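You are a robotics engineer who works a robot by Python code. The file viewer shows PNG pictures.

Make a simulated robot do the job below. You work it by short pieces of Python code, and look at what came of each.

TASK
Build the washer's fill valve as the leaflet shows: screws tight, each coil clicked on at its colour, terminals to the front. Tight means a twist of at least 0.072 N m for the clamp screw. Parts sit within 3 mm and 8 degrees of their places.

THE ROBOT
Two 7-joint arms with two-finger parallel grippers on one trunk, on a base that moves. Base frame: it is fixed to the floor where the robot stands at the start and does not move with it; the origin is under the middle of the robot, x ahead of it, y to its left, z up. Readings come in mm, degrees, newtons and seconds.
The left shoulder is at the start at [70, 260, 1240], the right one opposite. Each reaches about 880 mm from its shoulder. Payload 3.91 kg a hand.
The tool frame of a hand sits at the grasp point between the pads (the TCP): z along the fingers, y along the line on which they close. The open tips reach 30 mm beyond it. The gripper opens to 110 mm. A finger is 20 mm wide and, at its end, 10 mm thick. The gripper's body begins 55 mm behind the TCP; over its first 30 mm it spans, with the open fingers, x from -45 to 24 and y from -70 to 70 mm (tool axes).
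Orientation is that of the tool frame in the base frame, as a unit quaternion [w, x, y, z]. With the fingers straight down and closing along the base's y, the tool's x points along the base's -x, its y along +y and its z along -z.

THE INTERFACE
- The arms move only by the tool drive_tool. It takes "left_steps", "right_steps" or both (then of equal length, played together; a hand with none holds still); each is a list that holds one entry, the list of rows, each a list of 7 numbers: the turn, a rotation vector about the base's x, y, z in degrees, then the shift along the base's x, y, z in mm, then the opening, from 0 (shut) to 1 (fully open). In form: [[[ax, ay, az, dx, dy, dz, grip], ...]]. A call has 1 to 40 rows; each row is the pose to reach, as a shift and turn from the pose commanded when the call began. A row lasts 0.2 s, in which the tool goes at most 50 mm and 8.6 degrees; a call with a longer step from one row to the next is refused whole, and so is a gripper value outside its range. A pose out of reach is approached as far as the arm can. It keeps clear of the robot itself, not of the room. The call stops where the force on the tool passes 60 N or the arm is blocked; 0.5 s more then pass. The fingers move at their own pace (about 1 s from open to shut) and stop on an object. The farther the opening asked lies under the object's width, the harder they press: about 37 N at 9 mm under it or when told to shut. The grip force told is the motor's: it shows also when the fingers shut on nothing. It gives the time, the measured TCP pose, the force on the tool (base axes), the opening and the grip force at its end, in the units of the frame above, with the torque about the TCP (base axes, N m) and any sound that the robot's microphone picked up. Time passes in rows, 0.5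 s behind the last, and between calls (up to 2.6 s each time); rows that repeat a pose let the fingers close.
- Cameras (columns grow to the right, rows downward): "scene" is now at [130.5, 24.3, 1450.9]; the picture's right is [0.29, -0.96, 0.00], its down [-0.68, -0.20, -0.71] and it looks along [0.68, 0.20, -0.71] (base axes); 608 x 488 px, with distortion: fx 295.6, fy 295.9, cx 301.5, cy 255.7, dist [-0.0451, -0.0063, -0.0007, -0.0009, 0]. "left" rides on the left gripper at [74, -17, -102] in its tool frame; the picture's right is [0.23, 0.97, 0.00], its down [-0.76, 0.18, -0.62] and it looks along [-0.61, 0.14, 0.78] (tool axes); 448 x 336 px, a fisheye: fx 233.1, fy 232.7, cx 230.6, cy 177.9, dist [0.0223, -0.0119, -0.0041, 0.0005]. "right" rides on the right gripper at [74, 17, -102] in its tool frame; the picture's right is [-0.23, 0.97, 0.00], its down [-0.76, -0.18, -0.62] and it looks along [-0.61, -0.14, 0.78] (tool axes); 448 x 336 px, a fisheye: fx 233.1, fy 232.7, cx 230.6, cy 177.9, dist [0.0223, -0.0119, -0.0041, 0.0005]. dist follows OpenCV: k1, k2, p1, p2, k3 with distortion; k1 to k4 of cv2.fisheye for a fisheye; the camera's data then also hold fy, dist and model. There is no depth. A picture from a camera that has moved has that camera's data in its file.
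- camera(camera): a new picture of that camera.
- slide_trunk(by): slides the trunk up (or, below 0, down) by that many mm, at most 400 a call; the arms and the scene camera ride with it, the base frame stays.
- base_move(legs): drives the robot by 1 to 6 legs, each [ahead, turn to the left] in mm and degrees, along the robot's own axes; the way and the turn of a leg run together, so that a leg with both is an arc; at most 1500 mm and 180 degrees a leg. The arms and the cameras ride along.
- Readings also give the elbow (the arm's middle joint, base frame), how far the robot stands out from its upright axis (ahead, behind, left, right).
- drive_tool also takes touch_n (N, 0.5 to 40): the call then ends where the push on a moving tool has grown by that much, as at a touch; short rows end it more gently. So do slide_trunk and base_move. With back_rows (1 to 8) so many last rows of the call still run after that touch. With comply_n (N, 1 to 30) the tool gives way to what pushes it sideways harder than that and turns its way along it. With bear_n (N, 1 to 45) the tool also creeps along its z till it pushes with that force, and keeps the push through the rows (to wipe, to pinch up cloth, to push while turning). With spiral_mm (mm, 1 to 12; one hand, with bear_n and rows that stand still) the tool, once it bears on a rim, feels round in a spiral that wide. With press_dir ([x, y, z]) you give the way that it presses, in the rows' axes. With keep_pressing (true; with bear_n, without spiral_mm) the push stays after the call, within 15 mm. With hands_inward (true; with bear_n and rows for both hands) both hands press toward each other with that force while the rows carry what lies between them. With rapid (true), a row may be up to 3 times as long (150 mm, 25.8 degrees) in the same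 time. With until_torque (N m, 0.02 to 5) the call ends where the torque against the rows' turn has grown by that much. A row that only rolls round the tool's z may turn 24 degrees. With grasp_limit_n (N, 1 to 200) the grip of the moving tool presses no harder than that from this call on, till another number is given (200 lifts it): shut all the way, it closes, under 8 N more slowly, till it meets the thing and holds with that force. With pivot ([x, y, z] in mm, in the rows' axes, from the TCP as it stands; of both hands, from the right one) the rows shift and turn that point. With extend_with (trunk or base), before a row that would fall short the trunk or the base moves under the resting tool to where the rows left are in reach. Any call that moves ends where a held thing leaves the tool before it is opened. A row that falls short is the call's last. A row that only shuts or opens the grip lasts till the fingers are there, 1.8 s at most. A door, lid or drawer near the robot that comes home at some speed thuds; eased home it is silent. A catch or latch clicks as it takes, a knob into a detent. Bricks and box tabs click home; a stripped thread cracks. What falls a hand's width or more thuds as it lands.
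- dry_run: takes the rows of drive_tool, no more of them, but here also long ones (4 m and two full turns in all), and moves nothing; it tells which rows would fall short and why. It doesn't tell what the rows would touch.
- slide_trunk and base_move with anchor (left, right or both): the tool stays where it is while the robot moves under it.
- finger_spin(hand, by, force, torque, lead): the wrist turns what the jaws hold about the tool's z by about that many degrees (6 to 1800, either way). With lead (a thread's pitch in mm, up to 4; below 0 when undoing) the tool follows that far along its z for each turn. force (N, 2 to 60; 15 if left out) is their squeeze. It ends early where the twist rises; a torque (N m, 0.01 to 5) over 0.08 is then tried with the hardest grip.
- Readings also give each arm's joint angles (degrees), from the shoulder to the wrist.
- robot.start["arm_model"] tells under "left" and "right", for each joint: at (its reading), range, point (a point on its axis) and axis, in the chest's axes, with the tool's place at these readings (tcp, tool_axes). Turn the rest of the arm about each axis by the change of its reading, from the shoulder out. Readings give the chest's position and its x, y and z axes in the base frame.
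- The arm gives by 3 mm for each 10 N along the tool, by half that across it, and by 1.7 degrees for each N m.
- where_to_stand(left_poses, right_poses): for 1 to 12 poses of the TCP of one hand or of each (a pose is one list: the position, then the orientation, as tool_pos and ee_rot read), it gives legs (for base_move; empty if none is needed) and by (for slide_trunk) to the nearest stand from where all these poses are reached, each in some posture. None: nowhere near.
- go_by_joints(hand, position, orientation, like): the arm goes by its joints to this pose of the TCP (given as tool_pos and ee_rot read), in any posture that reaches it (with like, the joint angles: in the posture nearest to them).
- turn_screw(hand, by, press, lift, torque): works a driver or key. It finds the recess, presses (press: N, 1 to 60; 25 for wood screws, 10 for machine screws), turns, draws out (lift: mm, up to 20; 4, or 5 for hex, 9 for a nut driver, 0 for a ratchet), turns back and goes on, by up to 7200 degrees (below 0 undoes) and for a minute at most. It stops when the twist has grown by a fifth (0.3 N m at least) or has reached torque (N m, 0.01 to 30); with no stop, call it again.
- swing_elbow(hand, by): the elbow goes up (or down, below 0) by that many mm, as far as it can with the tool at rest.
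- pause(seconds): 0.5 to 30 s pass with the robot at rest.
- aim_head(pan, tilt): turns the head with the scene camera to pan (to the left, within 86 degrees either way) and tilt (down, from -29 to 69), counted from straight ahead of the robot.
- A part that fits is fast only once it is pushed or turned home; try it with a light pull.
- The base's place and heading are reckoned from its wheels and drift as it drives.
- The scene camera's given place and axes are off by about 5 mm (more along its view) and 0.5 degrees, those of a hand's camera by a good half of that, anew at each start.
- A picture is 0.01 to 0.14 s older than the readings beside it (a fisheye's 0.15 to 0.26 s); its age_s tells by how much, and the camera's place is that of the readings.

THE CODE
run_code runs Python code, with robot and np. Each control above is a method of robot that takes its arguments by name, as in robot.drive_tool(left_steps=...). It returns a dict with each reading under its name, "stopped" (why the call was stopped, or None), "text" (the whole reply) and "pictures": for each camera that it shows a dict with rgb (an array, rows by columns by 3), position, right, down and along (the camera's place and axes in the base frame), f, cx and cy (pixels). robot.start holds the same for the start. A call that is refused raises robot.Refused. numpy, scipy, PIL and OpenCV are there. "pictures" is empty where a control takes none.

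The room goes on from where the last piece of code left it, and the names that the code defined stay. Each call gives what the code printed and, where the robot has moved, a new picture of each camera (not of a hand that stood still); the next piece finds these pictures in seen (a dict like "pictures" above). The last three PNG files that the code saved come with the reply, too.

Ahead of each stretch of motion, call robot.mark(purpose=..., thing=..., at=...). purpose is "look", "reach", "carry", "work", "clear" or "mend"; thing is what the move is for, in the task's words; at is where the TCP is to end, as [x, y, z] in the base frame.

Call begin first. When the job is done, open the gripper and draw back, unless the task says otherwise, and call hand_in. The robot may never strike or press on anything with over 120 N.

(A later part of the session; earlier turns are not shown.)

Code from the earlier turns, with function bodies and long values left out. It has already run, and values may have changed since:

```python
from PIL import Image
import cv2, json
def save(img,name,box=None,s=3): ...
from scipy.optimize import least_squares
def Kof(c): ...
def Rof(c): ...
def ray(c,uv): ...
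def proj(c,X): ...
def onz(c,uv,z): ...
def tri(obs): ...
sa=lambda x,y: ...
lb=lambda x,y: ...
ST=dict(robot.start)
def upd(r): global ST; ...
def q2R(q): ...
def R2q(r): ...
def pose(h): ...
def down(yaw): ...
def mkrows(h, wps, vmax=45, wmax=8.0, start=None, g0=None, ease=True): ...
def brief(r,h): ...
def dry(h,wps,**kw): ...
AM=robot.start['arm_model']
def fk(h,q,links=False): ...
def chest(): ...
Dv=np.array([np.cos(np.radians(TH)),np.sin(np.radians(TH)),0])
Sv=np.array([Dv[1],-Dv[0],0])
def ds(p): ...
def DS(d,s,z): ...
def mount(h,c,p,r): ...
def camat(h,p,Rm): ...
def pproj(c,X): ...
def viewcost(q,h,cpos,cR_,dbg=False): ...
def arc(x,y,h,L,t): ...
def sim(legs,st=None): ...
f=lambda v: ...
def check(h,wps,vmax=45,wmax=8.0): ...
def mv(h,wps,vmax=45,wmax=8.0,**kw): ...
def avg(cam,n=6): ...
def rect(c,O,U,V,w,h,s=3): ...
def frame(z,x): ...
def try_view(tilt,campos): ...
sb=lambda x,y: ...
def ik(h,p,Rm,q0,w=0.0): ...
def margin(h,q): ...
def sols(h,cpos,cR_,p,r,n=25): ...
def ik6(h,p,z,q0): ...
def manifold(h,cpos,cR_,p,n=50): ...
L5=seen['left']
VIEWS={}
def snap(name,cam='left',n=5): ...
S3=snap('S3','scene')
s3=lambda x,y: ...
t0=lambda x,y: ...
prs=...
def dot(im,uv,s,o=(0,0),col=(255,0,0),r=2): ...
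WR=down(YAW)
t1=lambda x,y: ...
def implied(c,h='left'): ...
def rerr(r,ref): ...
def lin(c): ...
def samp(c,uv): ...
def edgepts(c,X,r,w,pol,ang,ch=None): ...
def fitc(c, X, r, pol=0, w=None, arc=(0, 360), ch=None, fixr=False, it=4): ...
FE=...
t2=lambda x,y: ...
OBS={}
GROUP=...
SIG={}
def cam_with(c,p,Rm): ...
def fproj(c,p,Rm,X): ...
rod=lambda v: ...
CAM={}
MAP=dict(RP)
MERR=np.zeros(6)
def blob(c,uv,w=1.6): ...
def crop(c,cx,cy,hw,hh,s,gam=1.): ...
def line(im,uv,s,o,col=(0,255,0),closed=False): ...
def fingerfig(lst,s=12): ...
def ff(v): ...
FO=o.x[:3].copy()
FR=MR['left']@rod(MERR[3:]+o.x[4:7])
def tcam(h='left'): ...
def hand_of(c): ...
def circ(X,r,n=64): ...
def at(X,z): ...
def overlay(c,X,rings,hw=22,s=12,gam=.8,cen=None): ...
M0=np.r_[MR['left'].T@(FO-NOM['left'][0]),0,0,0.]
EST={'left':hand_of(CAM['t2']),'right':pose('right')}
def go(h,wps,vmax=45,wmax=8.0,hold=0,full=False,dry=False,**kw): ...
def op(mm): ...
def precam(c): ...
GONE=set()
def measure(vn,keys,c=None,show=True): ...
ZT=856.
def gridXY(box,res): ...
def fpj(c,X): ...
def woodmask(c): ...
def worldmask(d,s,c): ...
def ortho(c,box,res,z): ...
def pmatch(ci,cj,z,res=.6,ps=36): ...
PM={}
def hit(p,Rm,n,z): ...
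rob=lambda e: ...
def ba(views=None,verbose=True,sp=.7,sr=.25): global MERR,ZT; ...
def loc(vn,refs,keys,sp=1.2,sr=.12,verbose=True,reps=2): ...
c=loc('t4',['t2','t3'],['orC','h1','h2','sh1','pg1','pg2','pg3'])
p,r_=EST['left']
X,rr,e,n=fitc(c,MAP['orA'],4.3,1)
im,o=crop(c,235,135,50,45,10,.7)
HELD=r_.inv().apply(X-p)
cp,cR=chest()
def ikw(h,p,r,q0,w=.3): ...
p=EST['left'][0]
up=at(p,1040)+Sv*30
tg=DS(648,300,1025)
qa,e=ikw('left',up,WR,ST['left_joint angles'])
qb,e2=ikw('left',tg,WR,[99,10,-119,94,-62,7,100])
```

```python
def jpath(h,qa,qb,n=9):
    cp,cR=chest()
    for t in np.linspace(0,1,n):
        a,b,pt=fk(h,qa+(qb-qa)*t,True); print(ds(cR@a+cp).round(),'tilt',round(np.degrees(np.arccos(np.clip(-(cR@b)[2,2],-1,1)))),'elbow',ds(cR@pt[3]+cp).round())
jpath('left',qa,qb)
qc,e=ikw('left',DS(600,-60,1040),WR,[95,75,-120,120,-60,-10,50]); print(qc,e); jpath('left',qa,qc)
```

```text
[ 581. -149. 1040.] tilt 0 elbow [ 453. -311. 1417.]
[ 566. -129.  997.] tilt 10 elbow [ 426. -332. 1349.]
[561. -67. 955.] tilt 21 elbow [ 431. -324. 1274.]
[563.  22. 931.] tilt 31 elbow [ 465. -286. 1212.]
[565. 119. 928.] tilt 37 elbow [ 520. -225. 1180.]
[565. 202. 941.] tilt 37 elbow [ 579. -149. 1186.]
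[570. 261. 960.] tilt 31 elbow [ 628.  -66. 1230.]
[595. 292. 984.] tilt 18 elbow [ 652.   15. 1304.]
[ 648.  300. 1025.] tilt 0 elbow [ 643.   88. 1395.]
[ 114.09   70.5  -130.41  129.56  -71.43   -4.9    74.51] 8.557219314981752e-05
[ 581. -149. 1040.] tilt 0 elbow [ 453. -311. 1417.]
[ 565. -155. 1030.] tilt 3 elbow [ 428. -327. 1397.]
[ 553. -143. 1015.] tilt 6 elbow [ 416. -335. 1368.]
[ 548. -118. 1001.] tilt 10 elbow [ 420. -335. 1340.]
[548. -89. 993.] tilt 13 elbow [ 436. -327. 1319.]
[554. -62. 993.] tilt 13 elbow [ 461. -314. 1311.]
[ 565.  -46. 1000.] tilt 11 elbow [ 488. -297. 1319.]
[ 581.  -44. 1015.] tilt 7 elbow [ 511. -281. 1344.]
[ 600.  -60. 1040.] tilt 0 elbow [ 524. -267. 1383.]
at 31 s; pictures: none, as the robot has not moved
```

```python
robot.mark(purpose='carry',thing='diaphragm',at=list(DS(648,394,940)))
p=EST['left'][0]
r=go('left',[(p+[0,0,45],WR,0),(up+[0,0,5],WR,0)],dry=True)
mid=DS(605,-50,1045)
r=upd(robot.go_by_joints(hand='left',position=list(mid),orientation=R2q(WR),like=[108,66,-128,128,-68,-5,76])); print(r['text'])
EST['left']=(mid,WR)
r=go('left',[(DS(648,305,1015),WR,0)],dry=True); print(ST['left_joint angles'])
c=snap('v0'); im,o=crop(c,240,110,110,100,6,1); Image.fromarray(im).save('a.png'); print(o)
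```

```text
left t=32.6 read [ 579.67 -149.45 1044.2 ] est [ 580.51 -149.27 1044.68] rot [-0.1  0.2 -0.3] F [-0.3  0.3 -0.3] T [-0.03, -0.02, -0.04] open 13.6 gf 14.9 stop: None
time: 37.5
left_tool_pos: [534.9, 286.9, 1044.4]
left_ee_rot: [0.002, 0.546, 0.838, 0.0]
left_force: [-0.4, 0.0, -0.5]
left_ft_torque: [-0.04, 0.0, -0.01]
left_opening: 13.6
left_grip_force: 14.4
left_joint angles: [108.8, 69.9, -122.5, 129.4, -74.3, -4.4, 76.3]
left_elbow: [383.6, 451.4, 1374.1]
right_tool_pos: [613.4, -359.3, 1264.2]
right_ee_rot: [0.001, -0.035, 0.999, 0.001]
right_force: [0.3, -0.5, 0.4]
right_ft_torque: [0.02, -0.01, 0.0]
right_opening: 110.0
right_grip_force: 0.0
right_joint angles: [132.4, 35.7, -104.3, 132.8, -74.4, 32.2, -172.2]
right_elbow: [558.1, -601.5, 1556.4]
trunk travel left (down, up): [-851.0, 89.0]
robot x, y, heading: [207.4, -167.0, 4.5]
stands out: [433.0, 284.0, 683.0, 528.0]
chest position: [207.6, -168.8, 1341.5]
chest axes: [[0.997, 0.0776, 0.0001], [-0.0776, 0.997, -0.0001], [-0.0001, 0.0001, 1.0]]
head pan, tilt: [16.6, 45.0]
left t=39.7 read [ 649.7   306.16 1016.1 ] est [ 648.68  305.46 1015.44] rot [-0.2  0.1  0.3] F [ 0.6 -0.5  0.2] T [0.02, 0.01, -0.01] open 13.6 gf 14.4 stop: None
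[96.4, 12.5, -113.5, 95.0, -67.4, 4.2, 101.3]
(130, 10)
at 40 s; pictures: scene, left, a.png
```

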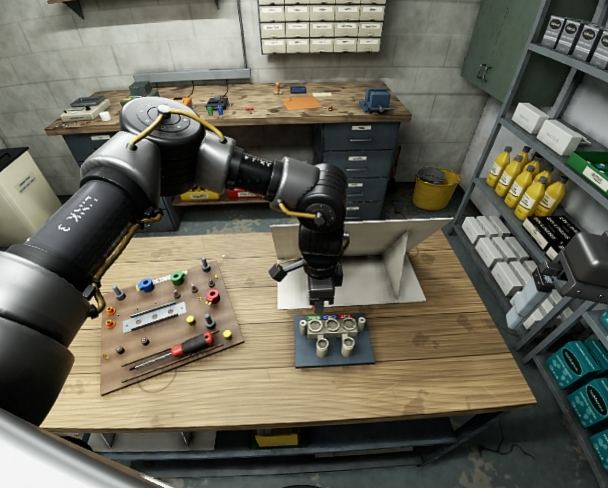

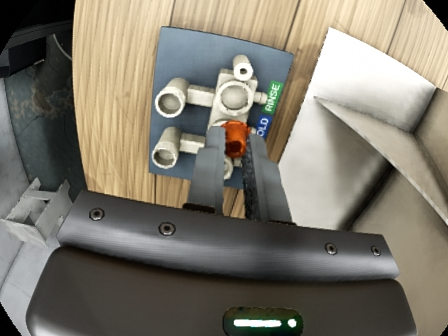

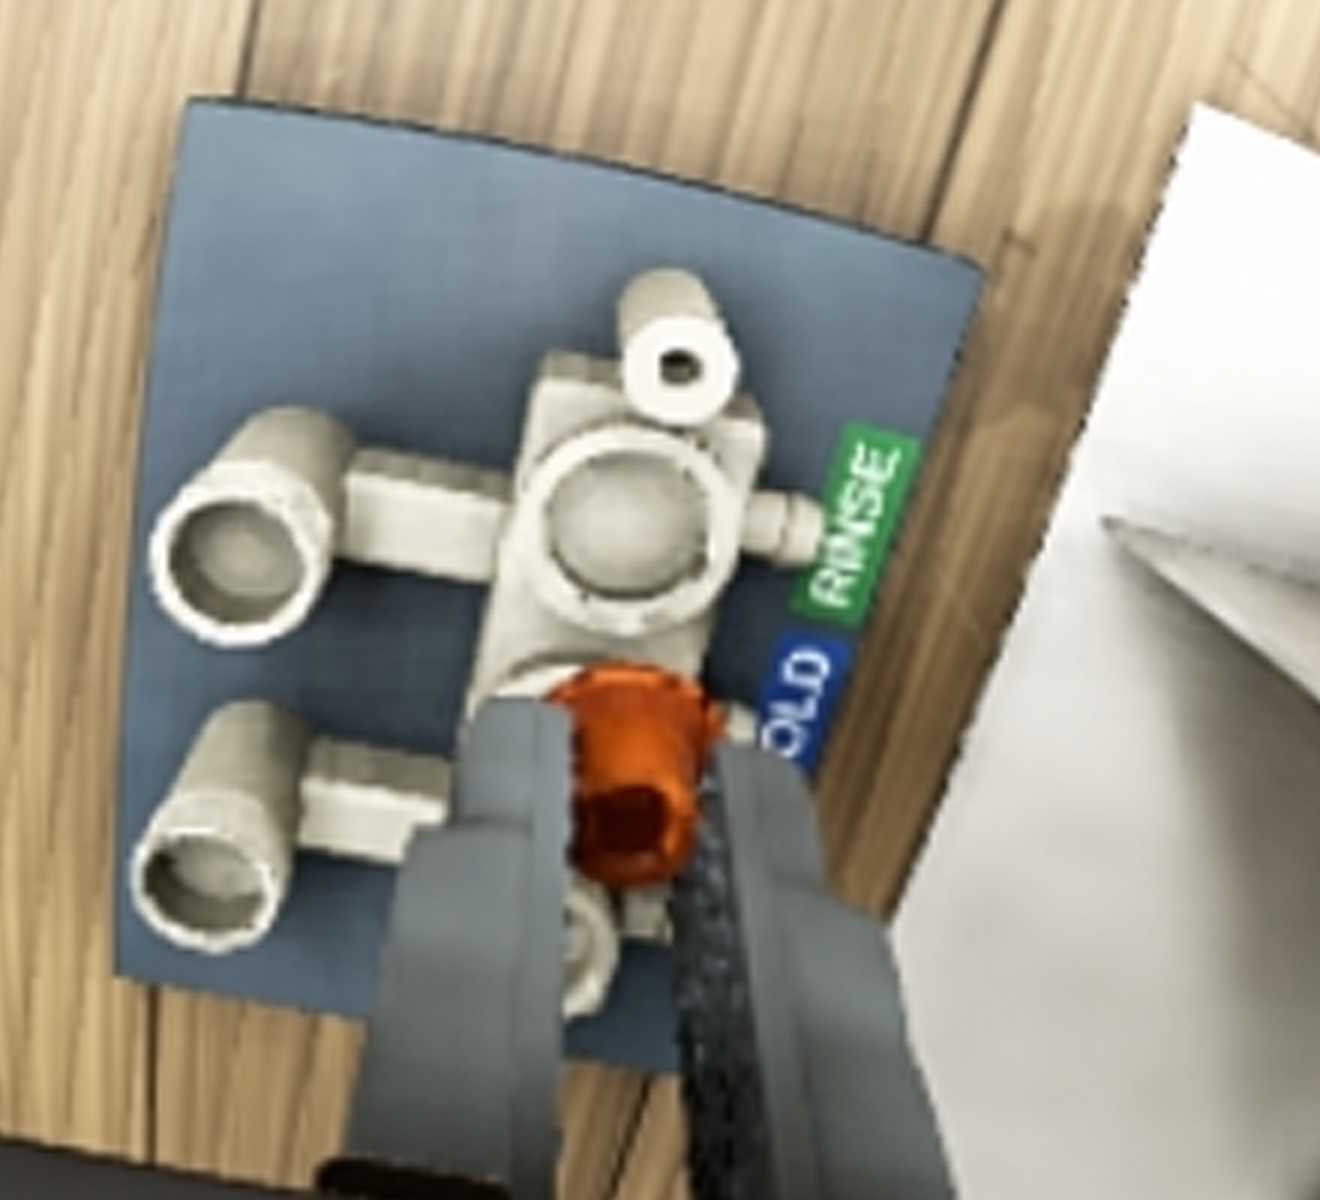

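```python
V0=precam(VIEWS['v0']); v0=lambda x,y:(130+x/6-.5,10+y/6-.5)
im,o=crop(S3,335,340,46,34,16); Image.fromarray(im).save('a.png'); print(o)
im,o=crop(L5,190,58,62,60,10); Image.fromarray(im).save('b.png'); print(o)
```

```text
(289, 306)
(128, -2)
at 40 s; pictures: a.png, b.png
```

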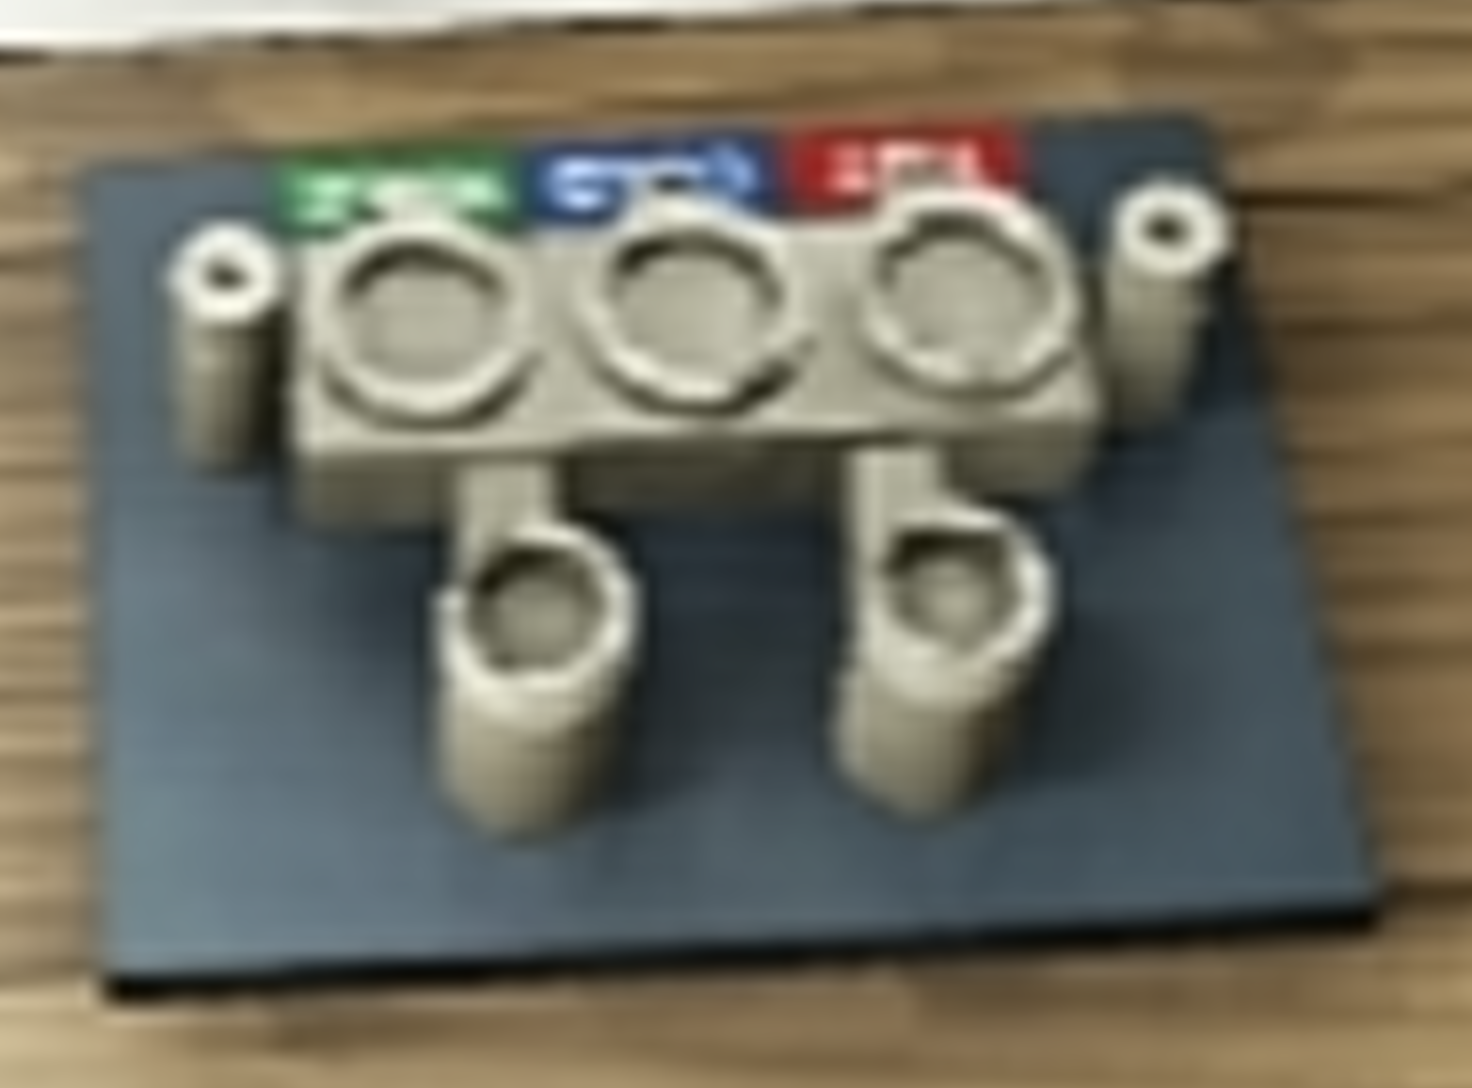

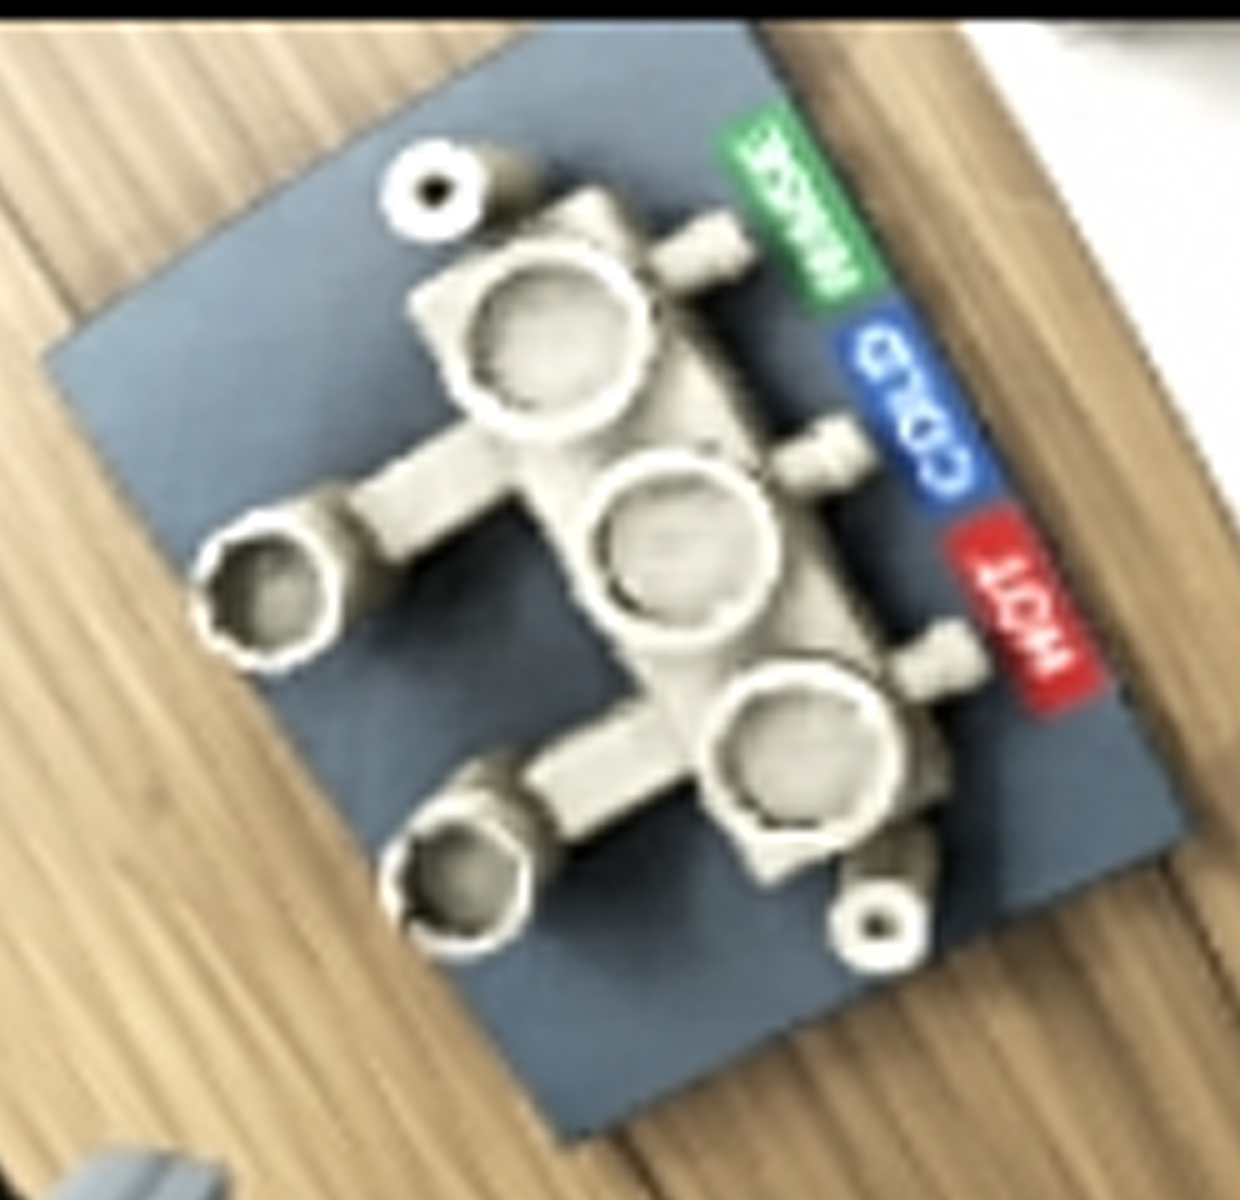

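```python
s3v=lambda x,y:(289+x/16-.5,306+y/16-.5)
vp={'po1':((224,274),(680,369)),'ch1':((425,315),(629,528)),'in1':((537,604),(240,560)),'in2':((958,590),(207,890)),'j1':((103,975),(186,101)),'j2':((82,175),(985,268)),'j3':((1378,903),(114,975))}
for k,(a,b) in vp.items():
    X,e=tri([(S3,s3v(*a)),(V0,v0(*b))]); MAP[k]=X; print(k,ds(X),e)
for k,a,z in[('ch2',(692,301),'ch1'),('ch3',(966,287),'ch1'),('po2',(1166,228),'po1')]: MAP[k]=onz(S3,s3v(*a),MAP[z][2]); print(k,ds(MAP[k]))
X=MAP['ch1']; tg=at(X,X[2]+41+27)-WR.apply(HELD*[1,1,0])
r=go('left',[(tg,WR,0)],vmax=25)
c=snap('v1'); im,o=crop(c,240,120,110,90,7,1); Image.fromarray(im).save('a.png'); print(o)
```

```text
po1 [650.31 274.41 920.69] [array([-1.1,  0.5]), array([0.3, 3.5])]
ch1 [651.51 305.69 903.21] [array([-1.3,  0.9]), array([0.8, 3.8])]
in1 [593.52 317.56 917.79] [array([-1.3,  0.8]), array([0.8, 3.7])]
in2 [593.31 380.6  915.96] [array([-1.,  1.]), array([1.2, 2.9])]
j1 [562.73 253.   870.41] [array([-1. ,  0.2]), array([-0.1,  2.3])]
j2 [700.07 252.33 874.42] [array([-1.2,  0.3]), array([-0.3,  3.1])]
j3 [563.64 445.42 867.65] [array([-1.1,  1.3]), array([1.1, 2.6])]
ch2 [654.52 351.29 903.21]
ch3 [655.09 394.95 903.21]
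po2 [653.39 424.06 920.69]
left t=40.8 read [649.72 306.39 970.4 ] est [650.4  305.59 971.13] rot [ 0.2 -0.1 -0.5] F [-0.3  0.3 -0.3] T [0.02, -0.01, 0.01] open 13.6 gf 14.7 stop: None
(130, 30)
at 41 s; pictures: scene, left, a.png
```

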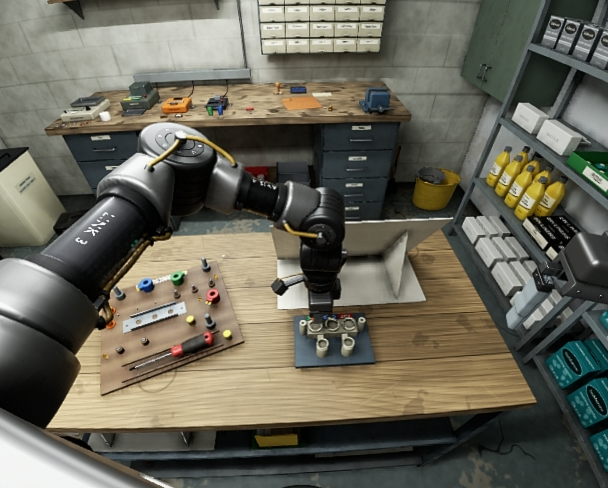

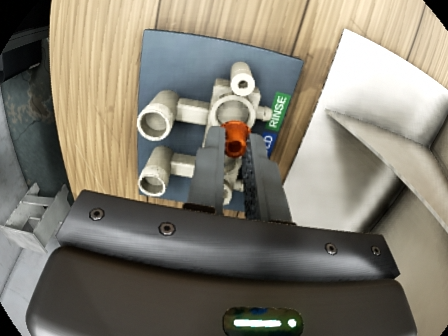

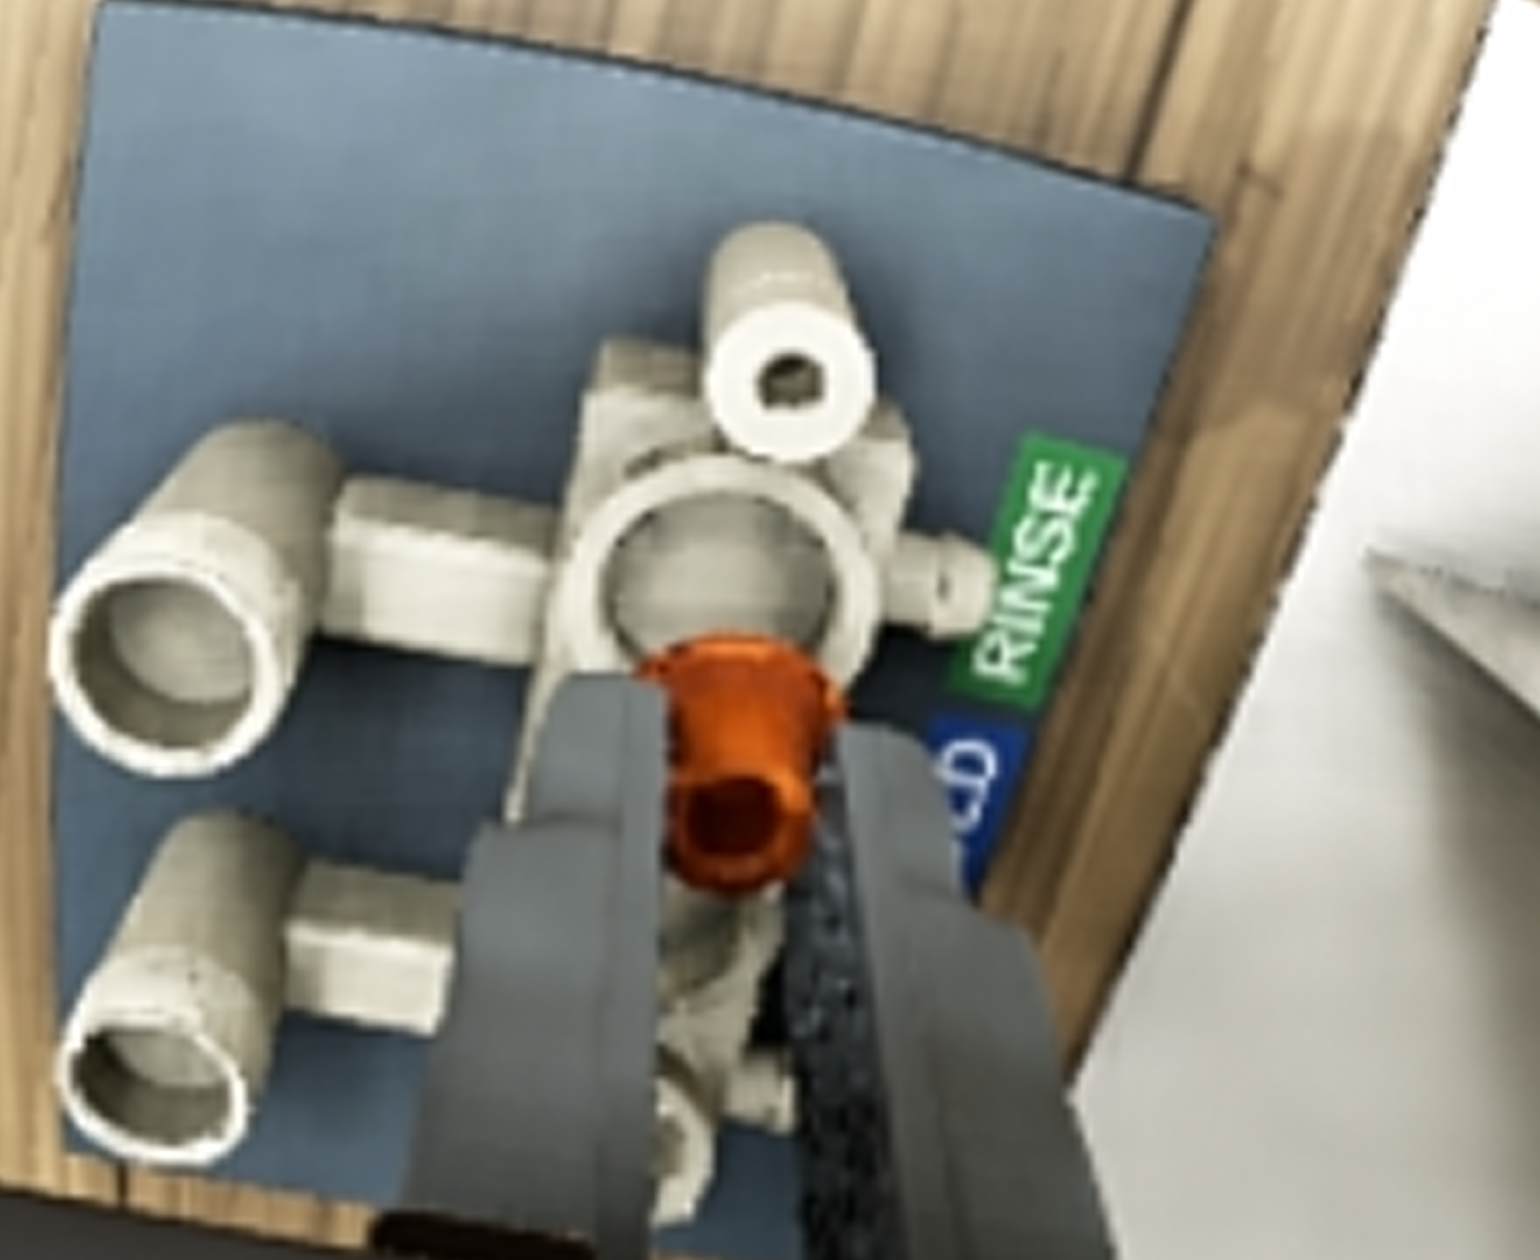

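```python
def patch(c,X,rad,res=.25,sg=None):
    n=int(rad/res); a=np.arange(-n,n+1)*res; P_=X+a[:,None,None]*Dv+a[None,:,None]*Sv
    uv=fpj(c,P_.reshape(-1,3)).reshape(len(a),len(a),2).astype(np.float32)
    g=cv2.remap(np.log(lin(c).astype(np.float32)+20),uv[...,0],uv[...,1],cv2.INTER_CUBIC)
    return cv2.GaussianBlur(g,(0,0),(sg or .5)/res)
TPL={}
def track(c,k,X=None,search=4.,res=.25):
    ref,uv0,rad=TPL[k]; cr=CAM.get(ref) or precam(VIEWS[ref]); X=MAP[k] if X is None else X
    Xr=onz(cr,uv0,X[2]); A=patch(cr,Xr,rad,res); B=patch(c,X,rad+search,res)
    m=cv2.matchTemplate(B,A,cv2.TM_CCOEFF_NORMED); i,j=np.unravel_index(m.argmax(),m.shape)
    if not(0<i<m.shape[0]-1 and 0<j<m.shape[1]-1): return None,0
    g=np.array([m[i+1,j]-m[i-1,j],m[i,j+1]-m[i,j-1]])/2; x=(m[i+1,j+1]+m[i-1,j-1]-m[i+1,j-1]-m[i-1,j+1])/4
    H=np.array([[m[i+1,j]-2*m[i,j]+m[i-1,j],x],[x,m[i,j+1]-2*m[i,j]+m[i,j-1]]]); t=(np.array([i,j])-np.linalg.solve(H,g)-(np.array(m.shape)-1)/2)*res
    return X+t[0]*Dv+t[1]*Sv,float(m.max())
def measure(vn,keys,c=None,show=True):
    c=c or precam(VIEWS[vn]); out=[]
    for k in keys:
        u=proj(c,MAP[k])
        if not(8<u[0]<439 and 8<u[1]<230): continue
        if k in TPL:
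            if TPL[k][0]==vn: OBS[vn,k]=np.array(TPL[k][1]); continue
            X,q=track(c,k)
            if q>.85: OBS[vn,k]=proj(c,X); out.append((k,(proj(c,X)-u).round(1).tolist(),round(q,3)))
            else: OBS.pop((vn,k),None); out.append((k,'BAD',round(q,2)))
            continue
        if k.startswith('pg'): OBS[vn,k]=blob(c,u); out.append((k,(OBS[vn,k]-u).round(1).tolist())); continue
        try:
            fe=FE[k]; X,rr,e,n=fitc(c,MAP[k],fe[0],fe[1],**(fe[2] if len(fe)>2 else {}))
        except Exception as ex: out.append((k,'fail')); continue
        good=abs(rr-fe[0])<.6 and e<.45 and n>35
        if good: OBS[vn,k]=proj(c,X)
        else: OBS.pop((vn,k),None)
        out.append((k,(proj(c,X)-u).round(1).tolist(),round(float(rr),2),round(e,2),n,'' if good else 'BAD'))
    if show:
        for x in out: print('  ',*x)
v1=lambda x,y:(130+x/7-.5,30+y/7-.5); V1=precam(VIEWS['v1'])
man={'po1':((680,369),(791,381)),'in1':((238,561),(163,666)),'in2':((207,890),(152,1093)),'ch1':((629,528),(718,597)),'j1':((186,101),(102,3)),'j2':((985,268),(1218,216)),'j3':((114,975),(57,1152)),'lb1':((872,478),(1057,516)),'lb2':((845,560),(1022,620)),'lb3':((808,672),(980,768)),'sc1':((1195,100),None)}
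for k,(a,b) in man.items():
    if b is None: continue
    X,e=tri([(V0,v0(*a)),(V1,v1(*b))]); print(k,ds(X),e)
for vn,c,fn,i in[('v0',V0,v0,0),('v1',V1,v1,1)]:
    for k,r0,pol,z,arc_ in[('po1',2.7,1,919,(0,360)),('po1',7.3,-1,919,(-30,210)),('in1',10.5,1,916,(0,360)),('in1',13,-1,916,(30,230)),('in2',10.5,1,916,(0,360)),('in2',13,-1,916,(30,230)),('ch1',13.5,1,903,(0,360) if i==0 else (160,380)),('ch1',17.5,-1,903,(0,360) if i==0 else (160,380))]:
        X,rr,e,n=fitc(c,onz(c,fn(*man[k][i]),z),r0,pol,arc=arc_); print(vn,k,ds(X),'r %.2f e %.2f n %d'%(rr,e,n))
```

```text
po1 [647.57 269.65 930.33] [array([-1. , -0.1]), array([1.2, 0.1])]
in1 [595.   306.97 934.78] [array([-0.3, -0.2]), array([0.3, 0.3])]
in2 [593.43 368.45 927.57] [array([-0.5, -0.3]), array([0.6, 0.3])]
ch1 [648.02 299.06 912.34] [array([-1. , -0.2]), array([1.2, 0.2])]
j1 [566.64 249.97 885.19] [array([0. , 0.6]), array([-0.1, -0.7])]
j2 [707.25 251.65 846.48] [array([-0.3,  0.4]), array([ 0.3, -0.5])]
j3 [565.25 427.71 882.94] [array([-0.6, -0.4]), array([0.7, 0.4])]
lb1 [688.89 290.   882.93] [array([-1. ,  0.3]), array([ 1.2, -0.4])]
lb2 [692.1  309.06 871.92] [array([-0.7,  0.2]), array([ 0.8, -0.2])]
lb3 [692.37 331.73 873.71] [array([-0.1,  0. ]), array([ 0.1, -0. ])]
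v0 po1 [649.41 271.74 919.  ] r 2.75 e 0.18 n 60
v0 po1 [649.48 271.99 919.  ] r 8.11 e 0.16 n 60
v0 in1 [591.25 315.49 916.  ] r 10.47 e 0.22 n 60
v0 in1 [591.18 315.73 916.  ] r 13.58 e 0.18 n 60
v0 in2 [591.17 376.37 916.  ] r 10.70 e 0.32 n 60
v0 in2 [591.3  376.62 916.  ] r 13.91 e 0.30 n 60
v0 ch1 [649.54 302.05 903.  ] r 13.09 e 0.33 n 60
v0 ch1 [649.86 303.11 903.  ] r 17.67 e 0.28 n 51
v1 po1 [648.19 272.86 919.  ] r 2.98 e 0.25 n 60
v1 po1 [648.03 272.81 919.  ] r 8.08 e 0.13 n 60
v1 in1 [589.77 316.77 916.  ] r 10.57 e 0.17 n 60
v1 in1 [589.74 317.3  916.  ] r 13.43 e 0.20 n 60
v1 in2 [589.93 377.95 916.  ] r 10.59 e 0.35 n 57
v1 in2 [589.96 378.16 916.  ] r 13.63 e 0.33 n 60
v1 ch1 [648.27 303.46 903.  ] r 13.39 e 0.19 n 60
v1 ch1 [648.44 304.34 903.  ] r 17.82 e 0.22 n 56
at 41 s; pictures: none, as the robot has not moved
```

```python
FE.update({'po1':(8.1,-1,{'arc':(-40,220)}),'po2':(8.1,-1,{'arc':(-40,220)}),'in1':(10.55,1),'in2':(10.55,1),'ch1':(13.3,1),'ch2':(13.3,1),'ch3':(13.3,1)})
for k in('ch1','ch2','ch3','in2'): SIG[k]=.3
for k in('j1','j2','j3'): SIG[k]=.35; GROUP[k]='jig'
for k in('lb1','lb2','lb3'): GROUP[k]='jig'
for k,z in[('po1',919),('in1',916),('in2',916),('ch1',903),('lb1',866),('lb2',866),('lb3',866),('j1',866),('j2',866),('j3',866)]: MAP[k]=onz(V0,v0(*man[k][0]),z)
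for k,r_ in[('lb1',6),('lb2',6),('lb3',5.5),('j1',6),('j2',6),('j3',5)]: TPL[k]=('v0',v0(*man[k][0]),r_)
VK=['po1','in1','in2','ch1','lb1','lb2','lb3','j1','j2','j3']
measure('v0',VK); FE['ch1']=(13.3,1,{'arc':(160,380)}); measure('v1',VK); FE['ch1']=(13.3,1)
# the earlier view, from the other stand: get its pose from the valve itself
l5=lambda x,y:(128+x/10-.5,-2+y/10-.5)
m5={'po1':(435,191),'in1':(267,590),'in2':(457,881),'ch1':(549,340),'j1':(40,362),'j3':(570,1147),'lb1':(775,165),'lb2':(822,258),'lb3':(878,358)}
c5=precam(L5); X=np.array([MAP[k] for k in m5]); uv=np.array([l5(*m5[k]) for k in m5])
o=least_squares(lambda e:np.r_[(fproj(c5,c5['position']+e[:3],rod(e[3:])@Rof(c5),X)-uv).ravel(),e[3:5]/.3,e[2]/3],np.zeros(6)); print(o.x,o.fun.round(1))
V5=cam_with(L5,L5['position']+o.x[:3],rod(o.x[3:]*[0,0,1])@Rof(L5)); V5['cam']='left'; V5['free']=True; VIEWS['L5']=V5
c5=cam_with(L5,c5['position']+o.x[:3],rod(o.x[3:])@Rof(c5))
for k,a,z in[('ch2',(680,550),903),('ch3',(803,757),903),('po2',(879,926),919)]: MAP[k]=onz(c5,l5(*a),z)
FE['po1']=FE['po2']=(8.1,-1); measure('L5',VK+['ch2','ch3','po2'],c5); FE['po1']=FE['po2']=(8.1,-1,{'arc':(-40,220)})
CAM['L5']=c5; CAM['v0']=V0; CAM['v1']=V1
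```

```text
po1 [-0.1, 0.2] 8.06 0.16 60 
   in1 [-0.6, 0.4] 10.47 0.22 60 
   in2 [-0.5, -0.7] 10.7 0.32 60 
   ch1 [-0.3, -0.1] 13.09 0.33 60 
   po1 [-2.5, 0.9] 8.06 0.13 60 
   in1 [-2.6, 1.7] 10.57 0.17 60 
   in2 [-2.0, 0.3] 10.59 0.34 57 
   ch1 [-2.3, 1.1] 13.39 0.18 60 
   lb1 [-1.6, 0.9] 0.967
   lb2 [-1.6, 1.0] 0.904
   lb3 BAD 0.83
   j1 [-1.6, 1.0] 0.974
   j2 [-2.0, -0.2] 0.925
   j3 [-0.9, 0.9] 0.956
[ 1.53 13.3   2.98 -0.04 -0.02  1.12] [-1.1  0.   0.1  0.   0.4  0.7 -0.8 -0.2  0.3 -0.2 -0.7  0.6  0.3  0.1  0.3 -1.2  1.3  0.3 -0.1 -0.1  1. ]
   po1 [1.0, 0.0] 8.43 0.23 60 
   in1 [-0.3, 0.3] 10.16 0.28 60 
   in2 [-0.4, -0.5] 10.29 0.41 59 
   ch1 [0.7, 0.1] 13.38 0.35 47 
   lb1 [-0.4, -0.5] 0.942
   lb2 BAD 0.81
   lb3 [-0.4, -0.7] 0.886
   j1 [-0.0, 0.2] 0.908
   j3 [0.7, -0.3] 0.959
   ch2 [-0.5, 0.0] 13.77 0.36 51 
   ch3 [-0.6, 0.2] 13.45 0.44 58 
   po2 [0.1, 0.1] 8.41 0.2 60
at 41 s; pictures: none, as the robot has not moved
```

```python
LINK=[]   # (viewA, viewB, commanded shift, sigma)
def ba(views=None,verbose=True,sp=1.3,sr=.12,fixed=()):
    global MERR,ZT
    views=views or [v for v in VIEWS if any(vv==v for vv,k in OBS)]
    ob={v:[k for (vv,k) in OBS if vv==v] for v in views}
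    keys=sorted({k for v in views for k in ob[v]}); gs=sorted({GROUP.get(k,k) for k in keys})
    gi=np.array([gs.index(GROUP.get(k,k)) for k in keys]); nv,nk=len(views),len(keys)
    z0=np.array([np.mean([MAP[k][2] for k in keys if GROUP.get(k,k)==g]) for g in gs]); xy0=np.array([MAP[k][:2] for k in keys])
    xp=np.r_[M0,np.zeros(6*nv),xy0.ravel(),z0,ZT]; x0=xp.copy(); x0[:6]=MERR
    base={v:(np.array(VIEWS[v]['position']),Rof(VIEWS[v])) for v in views}
    for i,v in enumerate(views):
        if v in CAM and VIEWS[v]['cam']=='left':
            pc=precam(VIEWS[v]); x0[6+6*i:12+6*i]=np.r_[CAM[v]['position']-pc['position'],np.degrees(cv2.Rodrigues(Rof(CAM[v])@Rof(pc).T)[0].ravel())]
    idx={v:[keys.index(k) for k in ob[v]] for v in views}; uv={v:np.array([OBS[v,k] for k in ob[v]]).reshape(-1,2) for v in views}; sg={v:np.array([SIG.get((v,k),SIG.get(k,.15)) for k in ob[v]]).reshape(-1,1) for v in views}
    pm={k:m for k,m in PM.items() if m is not None and k[0] in views and k[1] in views}; lk=[l for l in LINK if l[0] in views and l[1] in views]
    def unpack(x):
        X=np.c_[x[6+6*nv:6+6*nv+2*nk].reshape(-1,2),x[6+6*nv+2*nk:-1][gi]]; C={}; Rmm=rod(x[3:6])
        for i,v in enumerate(views):
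            e=x[6+6*i:12+6*i]; p,Rm=base[v]
            C[v]=(p+Rm@x[:3]+e[:3],rod(e[3:])@Rm@Rmm) if VIEWS[v]['cam']=='left' else (p+e[:3],rod(e[3:])@Rm)
        return X,C
    pri=np.concatenate([[.5,.5,.5,.2,.2,.2]]+[([30,30,sp,sr*1.5,sr*1.5,3] if VIEWS[v].get('free') else [sp]*3+[sr]*3) if VIEWS[v]['cam']=='left' else [5.]*3+[.6]*3 for v in views])
    def pres(C,z,k):
        ni,nj,Ls=pm[k]; return np.einsum('nij,nj->ni',Ls,hit(*C[k[0]],ni,z)-hit(*C[k[1]],nj,z))
    hp=lambda c:c[0]-c[1]@FR.T@FO
    def f(x):
        X,C=unpack(x); res=[]
        for v in views:
            if idx[v]: res.append(rob(((fproj(VIEWS[v],*C[v],X[idx[v]])-uv[v])/sg[v]).ravel()))
        for k in pm: res.append(rob(pres(C,x[-1],k).ravel()))
        for a,b,sh,s in lk: res.append((hp(C[b])-hp(C[a])-sh)/s)
        res.append(EXTRA(dict(zip(keys,X))))
        return np.concatenate(res+[(x[:6+6*nv]-xp[:6+6*nv])/pri,(x[6+6*nv+2*nk:]-xp[6+6*nv+2*nk:])/20,(x[6+6*nv:6+6*nv+2*nk]-xy0.ravel())/100])
    o=least_squares(f,x0,method='lm',max_nfev=15*len(x0)); X,C=unpack(o.x); MERR=o.x[:6]; ZT=o.x[-1]
    sd=np.sqrt(np.diag(np.linalg.inv(o.jac.T@o.jac)))
    for k,x in zip(keys,X): MAP[k]=x
    for i,v in enumerate(views):
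        CAM[v]=cam_with(VIEWS[v],*C[v]); e=fproj(VIEWS[v],*C[v],X[idx[v]])-uv[v] if idx[v] else np.zeros((1,2))
        if verbose: print(v,'dpos',ds(o.x[6+6*i:9+6*i]),'drot',ds(o.x[9+6*i:12+6*i]),'rms %.2f'%np.sqrt((e**2).mean()),[(k,round(float(a[0]),1),round(float(a[1]),1)) for k,a in zip(ob[v],e) if np.abs(a).max()>.5])
    if verbose: print('mount',MERR,'ZT %.2f'%ZT,{g:(round(float(z),2),round(float(s),2)) for g,z,s in zip(gs,o.x[6+6*nv+2*nk:],sd[6+6*nv+2*nk:])})
    return keys
def EXTRA(M):
    r=[]
    if all(k in M for k in('ch1','ch2','ch3','po1','po2','h1','h3','sh1','sh2','in1','in2')):
        n=np.linalg.norm; ax=(M['po2']-M['po1'])[:2]; ax/=n(ax); nx=np.array([-ax[1],ax[0]])
        r+=list((M['ch1']+M['ch3']-2*M['ch2'])[:2]/.2)+list(((M['po1']+M['po2'])/2-M['ch2'])[:2]/.3)+[(M['ch3']-M['ch1'])[:2]@nx/.2,(M['in2']-M['in1'])[:2]@nx/.2,(M['in1']+M['in2']-M['po1']-M['po2'])[:2]@ax/.3]
        r+=[(n(M['ch3']-M['ch1'])-n(M['h3']-M['h1']))/.2,(n(M['po2']-M['po1'])-n(M['sh2']-M['sh1']))/.2]
    return np.array(r)
for rep in range(2):
    for a,b in[('v0','v1'),('L5','v0'),('L5','v1')]: PM[a,b]=pmatch(CAM[a],CAM[b],ZT); print(a,b,None if PM[a,b] is None else len(PM[a,b][0]))
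    ba(verbose=rep==1)
for k in VK+['ch2','ch3','po2']: print(k,ds(MAP[k]))
print(np.linalg.norm(MAP['po2']-MAP['po1']),np.linalg.norm(MAP['ch3']-MAP['ch1']),np.linalg.norm(MAP['in2']-MAP['in1']))
for v in('t4','v0','v1'): p,r_=hand_of(CAM[v]); print(v,'hand',ds(p),rerr(r_,WR))
```

```text
v0 v1 43
L5 v0 10
L5 v1 8
v0 v1 43
L5 v0 11
L5 v1 9
t0 dpos [-0.51 -0.06  0.7 ] drot [-0.04  0.08  0.11] rms 0.08 []
t1 dpos [-0.52  0.27  0.4 ] drot [-0.11 -0.15 -0.07] rms 0.16 [('c1', -0.5, 0.5)]
t2 dpos [ 2.05 -0.49  2.1 ] drot [0.03 0.1  0.02] rms 0.21 [('c1', 0.4, -0.9)]
t3 dpos [-0.83  0.4  -0.22] drot [ 0.1 -0.   0. ] rms 0.12 []
t4 dpos [-0.19 -0.11 -2.1 ] drot [-0.04 -0.04 -0.06] rms 0.15 []
v0 dpos [-0.77  0.48  0.21] drot [-0.01 -0.    0.03] rms 0.15 []
v1 dpos [ 0.78 -0.49  0.31] drot [ 0.04 -0.03 -0.03] rms 0.12 []
L5 dpos [-2.27  0.9  -1.39] drot [-0.04  0.1  -0.33] rms 0.15 []
mount [-1.88 -0.57  1.95 -0.11 -0.03  0.14] ZT 854.95 {'ch': (901.11, 1.5), 'co': (891.6, 1.29), 'in': (917.13, 1.23), 'jig': (868.18, 1.42), 'or': (878.81, 1.22), 'pg': (869.48, 1.33), 'pl': (866.09, 1.28), 'po': (915.3, 1.4), 'tray': (863.1, 2.12), 'tu': (912.69, 3.83), 'ye': (887.61, 19.63)}
po1 [649.34 273.4  915.3 ]
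in1 [590.8  315.73 917.13]
in2 [590.91 376.41 917.13]
ch1 [649.29 303.69 901.11]
lb1 [693.27 293.73 868.18]
lb2 [693.35 310.65 868.18]
lb3 [693.47 334.61 868.18]
j1 [561.44 251.29 868.18]
j2 [700.38 249.72 868.18]
j3 [561.7  441.63 868.18]
ch2 [649.37 346.01 901.11]
ch3 [649.44 388.33 901.11]
po2 [649.61 418.62 915.3 ]
145.21986633925448 84.64368257527087 60.68668729600286
t4 hand [ 581.49 -179.05  905.18] [ 0.27 -0.23  0.06]
v0 hand [ 647.76  305.25 1015.76] [-0.17  0.1   0.37]
v1 hand [650.07 305.45 971.8 ] [ 0.   -0.02 -0.21]
at 41 s; pictures: none, as the robot has not moved
```

```python
ms={k:s3(*prs[k][0]) for k in('orA','orB','orC','h1','h2','h3','sh1','sh2','blue','green','c1','c2')}
ms.update({k:s3v(*vp[k][0]) for k in('po1','ch1','in1','in2','j1','j2','j3')}); ms.update({'po2':s3v(1166,228),'ch2':s3v(692,301),'ch3':s3v(966,287)})
X=np.array([MAP[k] for k in ms]); uv=np.array(list(ms.values()))
o=least_squares(lambda e:np.r_[(fproj(S3,S3['position']+e[:3],rod(e[3:])@Rof(S3),X)-uv).ravel()/.4,e[:3]/5,e[3:]/.5],np.zeros(6)); print(o.x,(o.fun*.4).round(1))
cS=cam_with(S3,S3['position']+o.x[:3],rod(o.x[3:])@Rof(S3)); CAM['S3']=cS
for k in ms:
    OBS['S3',k]=np.array(ms[k]); SIG['S3',k]=.4
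for k,r_,pol in[('h1',7.3,1),('h2',7.3,1),('h3',7.3,1),('blue',7,1),('green',7,1),('in1',10.5,1),('in2',10.5,1),('orA',4.3,1),('orB',4.3,1),('orC',4.3,1)]:
    X,rr,e,n=fitc(cS,MAP[k],r_,pol); print(k,(proj(cS,X)-ms[k]).round(1),round(rr,1),round(e,2)); OBS['S3',k]=proj(cS,X); SIG['S3',k]=.22
ba()
print(np.linalg.norm(MAP['po2']-MAP['po1']),np.linalg.norm(MAP['ch3']-MAP['ch1']),np.linalg.norm(MAP['in2']-MAP['in1']))
```

```text
[  2.3    6.07 -10.34   0.09   0.27  -0.47] [ 0.2  0.7 -0.1  0.1  0.3 -0.1  0.4 -0.1  0.5  0.1  0.7  0.2  0.   0.2  0.7 -0.1 -0.1 -0.3  0.3 -0.3 -0.9  0.1 -0.4 -0.3 -0.   0.1 -0.4  0.1  0.1
  0.2 -0.2 -0.3  0.1 -0.2 -1.  -0.3  0.3 -0.1 -0.   0.1 -0.1  0.1 -0.3  0.2  0.2  0.5 -0.8  0.1  0.2 -0.4]
h1 [0.1 0.1] 7.6 0.38
h2 [0.  0.1] 7.5 0.45
h3 [0.2 0.4] 7.6 0.37
blue [-0.1  0.2] 6.6 0.21
green [-0.   0.2] 6.5 0.27
in1 [-0.2  0.2] 10.1 0.58
in2 [-0.5 -0.3] 9.8 0.52
orA [-0.1  0.2] 3.5 0.38
orB [0.1 0.2] 3.2 0.28
orC [ 0.2 -0.2] 3.3 0.24
S3 dpos [ 3.27 -1.42 -9.29] drot [ 0.31 -0.12 -0.27] rms 0.19 [('j2', -0.7, -0.1)]
t0 dpos [-0.2  -0.49 -0.42] drot [-0.02  0.08  0.12] rms 0.11 []
t1 dpos [-0.69 -0.02  0.26] drot [-0.1  -0.17 -0.06] rms 0.20 [('c1', -0.5, 0.8)]
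t2 dpos [ 1.95 -0.83  2.47] drot [0.03 0.1  0.03] rms 0.19 [('c1', 0.4, -0.7)]
t3 dpos [-0.93  0.04  0.39] drot [0.1  0.   0.02] rms 0.11 []
t4 dpos [-0.31 -0.47 -1.53] drot [-0.04 -0.04 -0.05] rms 0.15 []
v0 dpos [-0.76  1.39  0.47] drot [-0.03 -0.    0.01] rms 0.14 []
v1 dpos [0.75 0.47 0.76] drot [ 0.03 -0.03 -0.05] rms 0.13 []
L5 dpos [-2.85  1.24 -1.83] drot [-0.08  0.13 -0.34] rms 0.15 []
mount [-1.91 -0.51  1.88 -0.11 -0.02  0.09] ZT 856.49 {'ch': (902.81, 1.25), 'co': (892.71, 1.03), 'in': (918.52, 1.03), 'jig': (869.61, 1.14), 'or': (880.24, 0.98), 'pg': (870.94, 1.08), 'pl': (867.62, 0.99), 'po': (916.87, 1.19), 'tray': (862.8, 1.28), 'tu': (913.67, 3.76), 'ye': (887.54, 19.63)}
144.48771343306 84.19861730926112 60.37428171097814
at 41 s; pictures: none, as the robot has not moved
```

```python
_EX=EXTRA
def EXTRA(M): return np.r_[_EX(M),[(np.linalg.norm(M['po2']-M['po1'])-144)/.25] if 'po2' in M and 'po1' in M else []]
ba(verbose=False); print(ZT,{k:ds(MAP[k]).round(2).tolist() for k in('orA','h1','ch1','ch2','ch3','po1','po2','in1','in2','lb1')})
ax=MAP['po2']-MAP['po1']; print('valve axis',np.degrees(np.arctan2(ax@Dv,ax@Sv)))
def intool(c,X): p,r_=hand_of(c); return r_.inv().apply(X-p)
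X,rr,e,n=fitc(CAM['t4'],MAP['orA'],4.3,1); HELD=intool(CAM['t4'],X); print('held',HELD)
c=CAM['v1']; p,r_=hand_of(c); EST['left']=(p,r_); Xh=p+r_.apply(HELD)
X,rr,e,n=fitc(c,Xh,4.3,1); print(intool(c,X),rr,e)
for dz in(-10,-11,-12,-13,-14,-15): X,rr,e,n=fitc(c,Xh+[0,0,dz],12,0,arc=(215,335),fixr=True); print(dz,intool(c,X),round(e,2))
def aim(X,held,rot=None):
    rot=rot or WR; return X-rot.apply(held)
tg=aim(MAP['ch1']+[0,0,14.5+4],HELD)
r=go('left',[(tg,WR,0)],vmax=12)
snap('v2'); VK2=['po1','in1','in2','lb1','lb2','j1','j2']; c=loc('v2',['v0','v1'],VK2)
def show(c,rings,cen,hw=45,hh=45,s=11,gam=.9,name='a.png'):
    u=proj(c,cen); im,o=crop(c,u[0],u[1],hw,hh,s,gam)
    for X,rr,col in rings: line(im,proj(c,circ(X,rr)),s,o,col)
    if name: Image.fromarray(im).save(name)
    return im
p,r_=EST['left']; Xh=p+r_.apply(HELD); print('offset',ds(Xh-MAP['ch1']))
CY=(0,255,255);GN=(0,255,0);RD=(255,0,0)
show(c,[(MAP['ch1'],13.3,GN),(Xh,4.3,CY),(Xh-[0,0,14.5],12,CY),(MAP['po1'],8.1,GN)],MAP['ch1']);
```

```text
856.9069896874963 {'orA': [580.93, -179.81, 880.62], 'h1': [702.0, -163.62, 867.99], 'ch1': [648.99, 303.82, 903.38], 'ch2': [649.14, 345.85, 903.38], 'ch3': [649.26, 387.87, 903.38], 'po1': [649.0, 273.76, 917.39], 'po2': [649.45, 417.86, 917.39], 'in1': [590.94, 315.83, 918.99], 'in2': [591.1, 376.05, 918.99], 'lb1': [692.67, 294.01, 870.15]}
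valve axis 0.17861283513229576
held [ 0.2  -0.58 25.4 ]
[ 0.39  0.57 25.4 ] 4.3777505535888634 0.21031246184649777
-10 [ 1.7  -0.19 35.4 ] 0.2
-11 [ 1.26 -0.09 36.4 ] 0.21
-12 [ 0.84  0.05 37.4 ] 0.2
-13 [ 0.42  0.2  38.4 ] 0.19
-14 [-0.01  0.35 39.4 ] 0.2
-15 [-0.43  0.5  40.4 ] 0.2
left t=41.8 read [650.99 304.21 945.9 ] est [649.71 304.04 947.14] rot [0.1 0.1 0.2] F [-0.1 -0.6 -0.9] T [0.0, -0.03, -0.05] open 13.6 gf 15.1 stop: None
v2 dpos [-0.03 -0.28  1.24] drot [-0.11  0.06  0.03] sd [0.16 0.14 0.05] patches [36, 35] res {'po1': [0.0, -0.0], 'in1': [-0.2, -0.1], 'lb1': [-0.0, -0.0], 'j1': [-0.1, 0.3], 'j2': [1.0, 0.9]}
   hand [650.01 303.92 948.45] [ 0.06 -0.02  0.31] est was [649.71 304.04 947.14] read [650.99 304.21 945.9 ]
offset [ 0.43 -0.12 19.67]
at 42 s; pictures: scene, left, a.png
```

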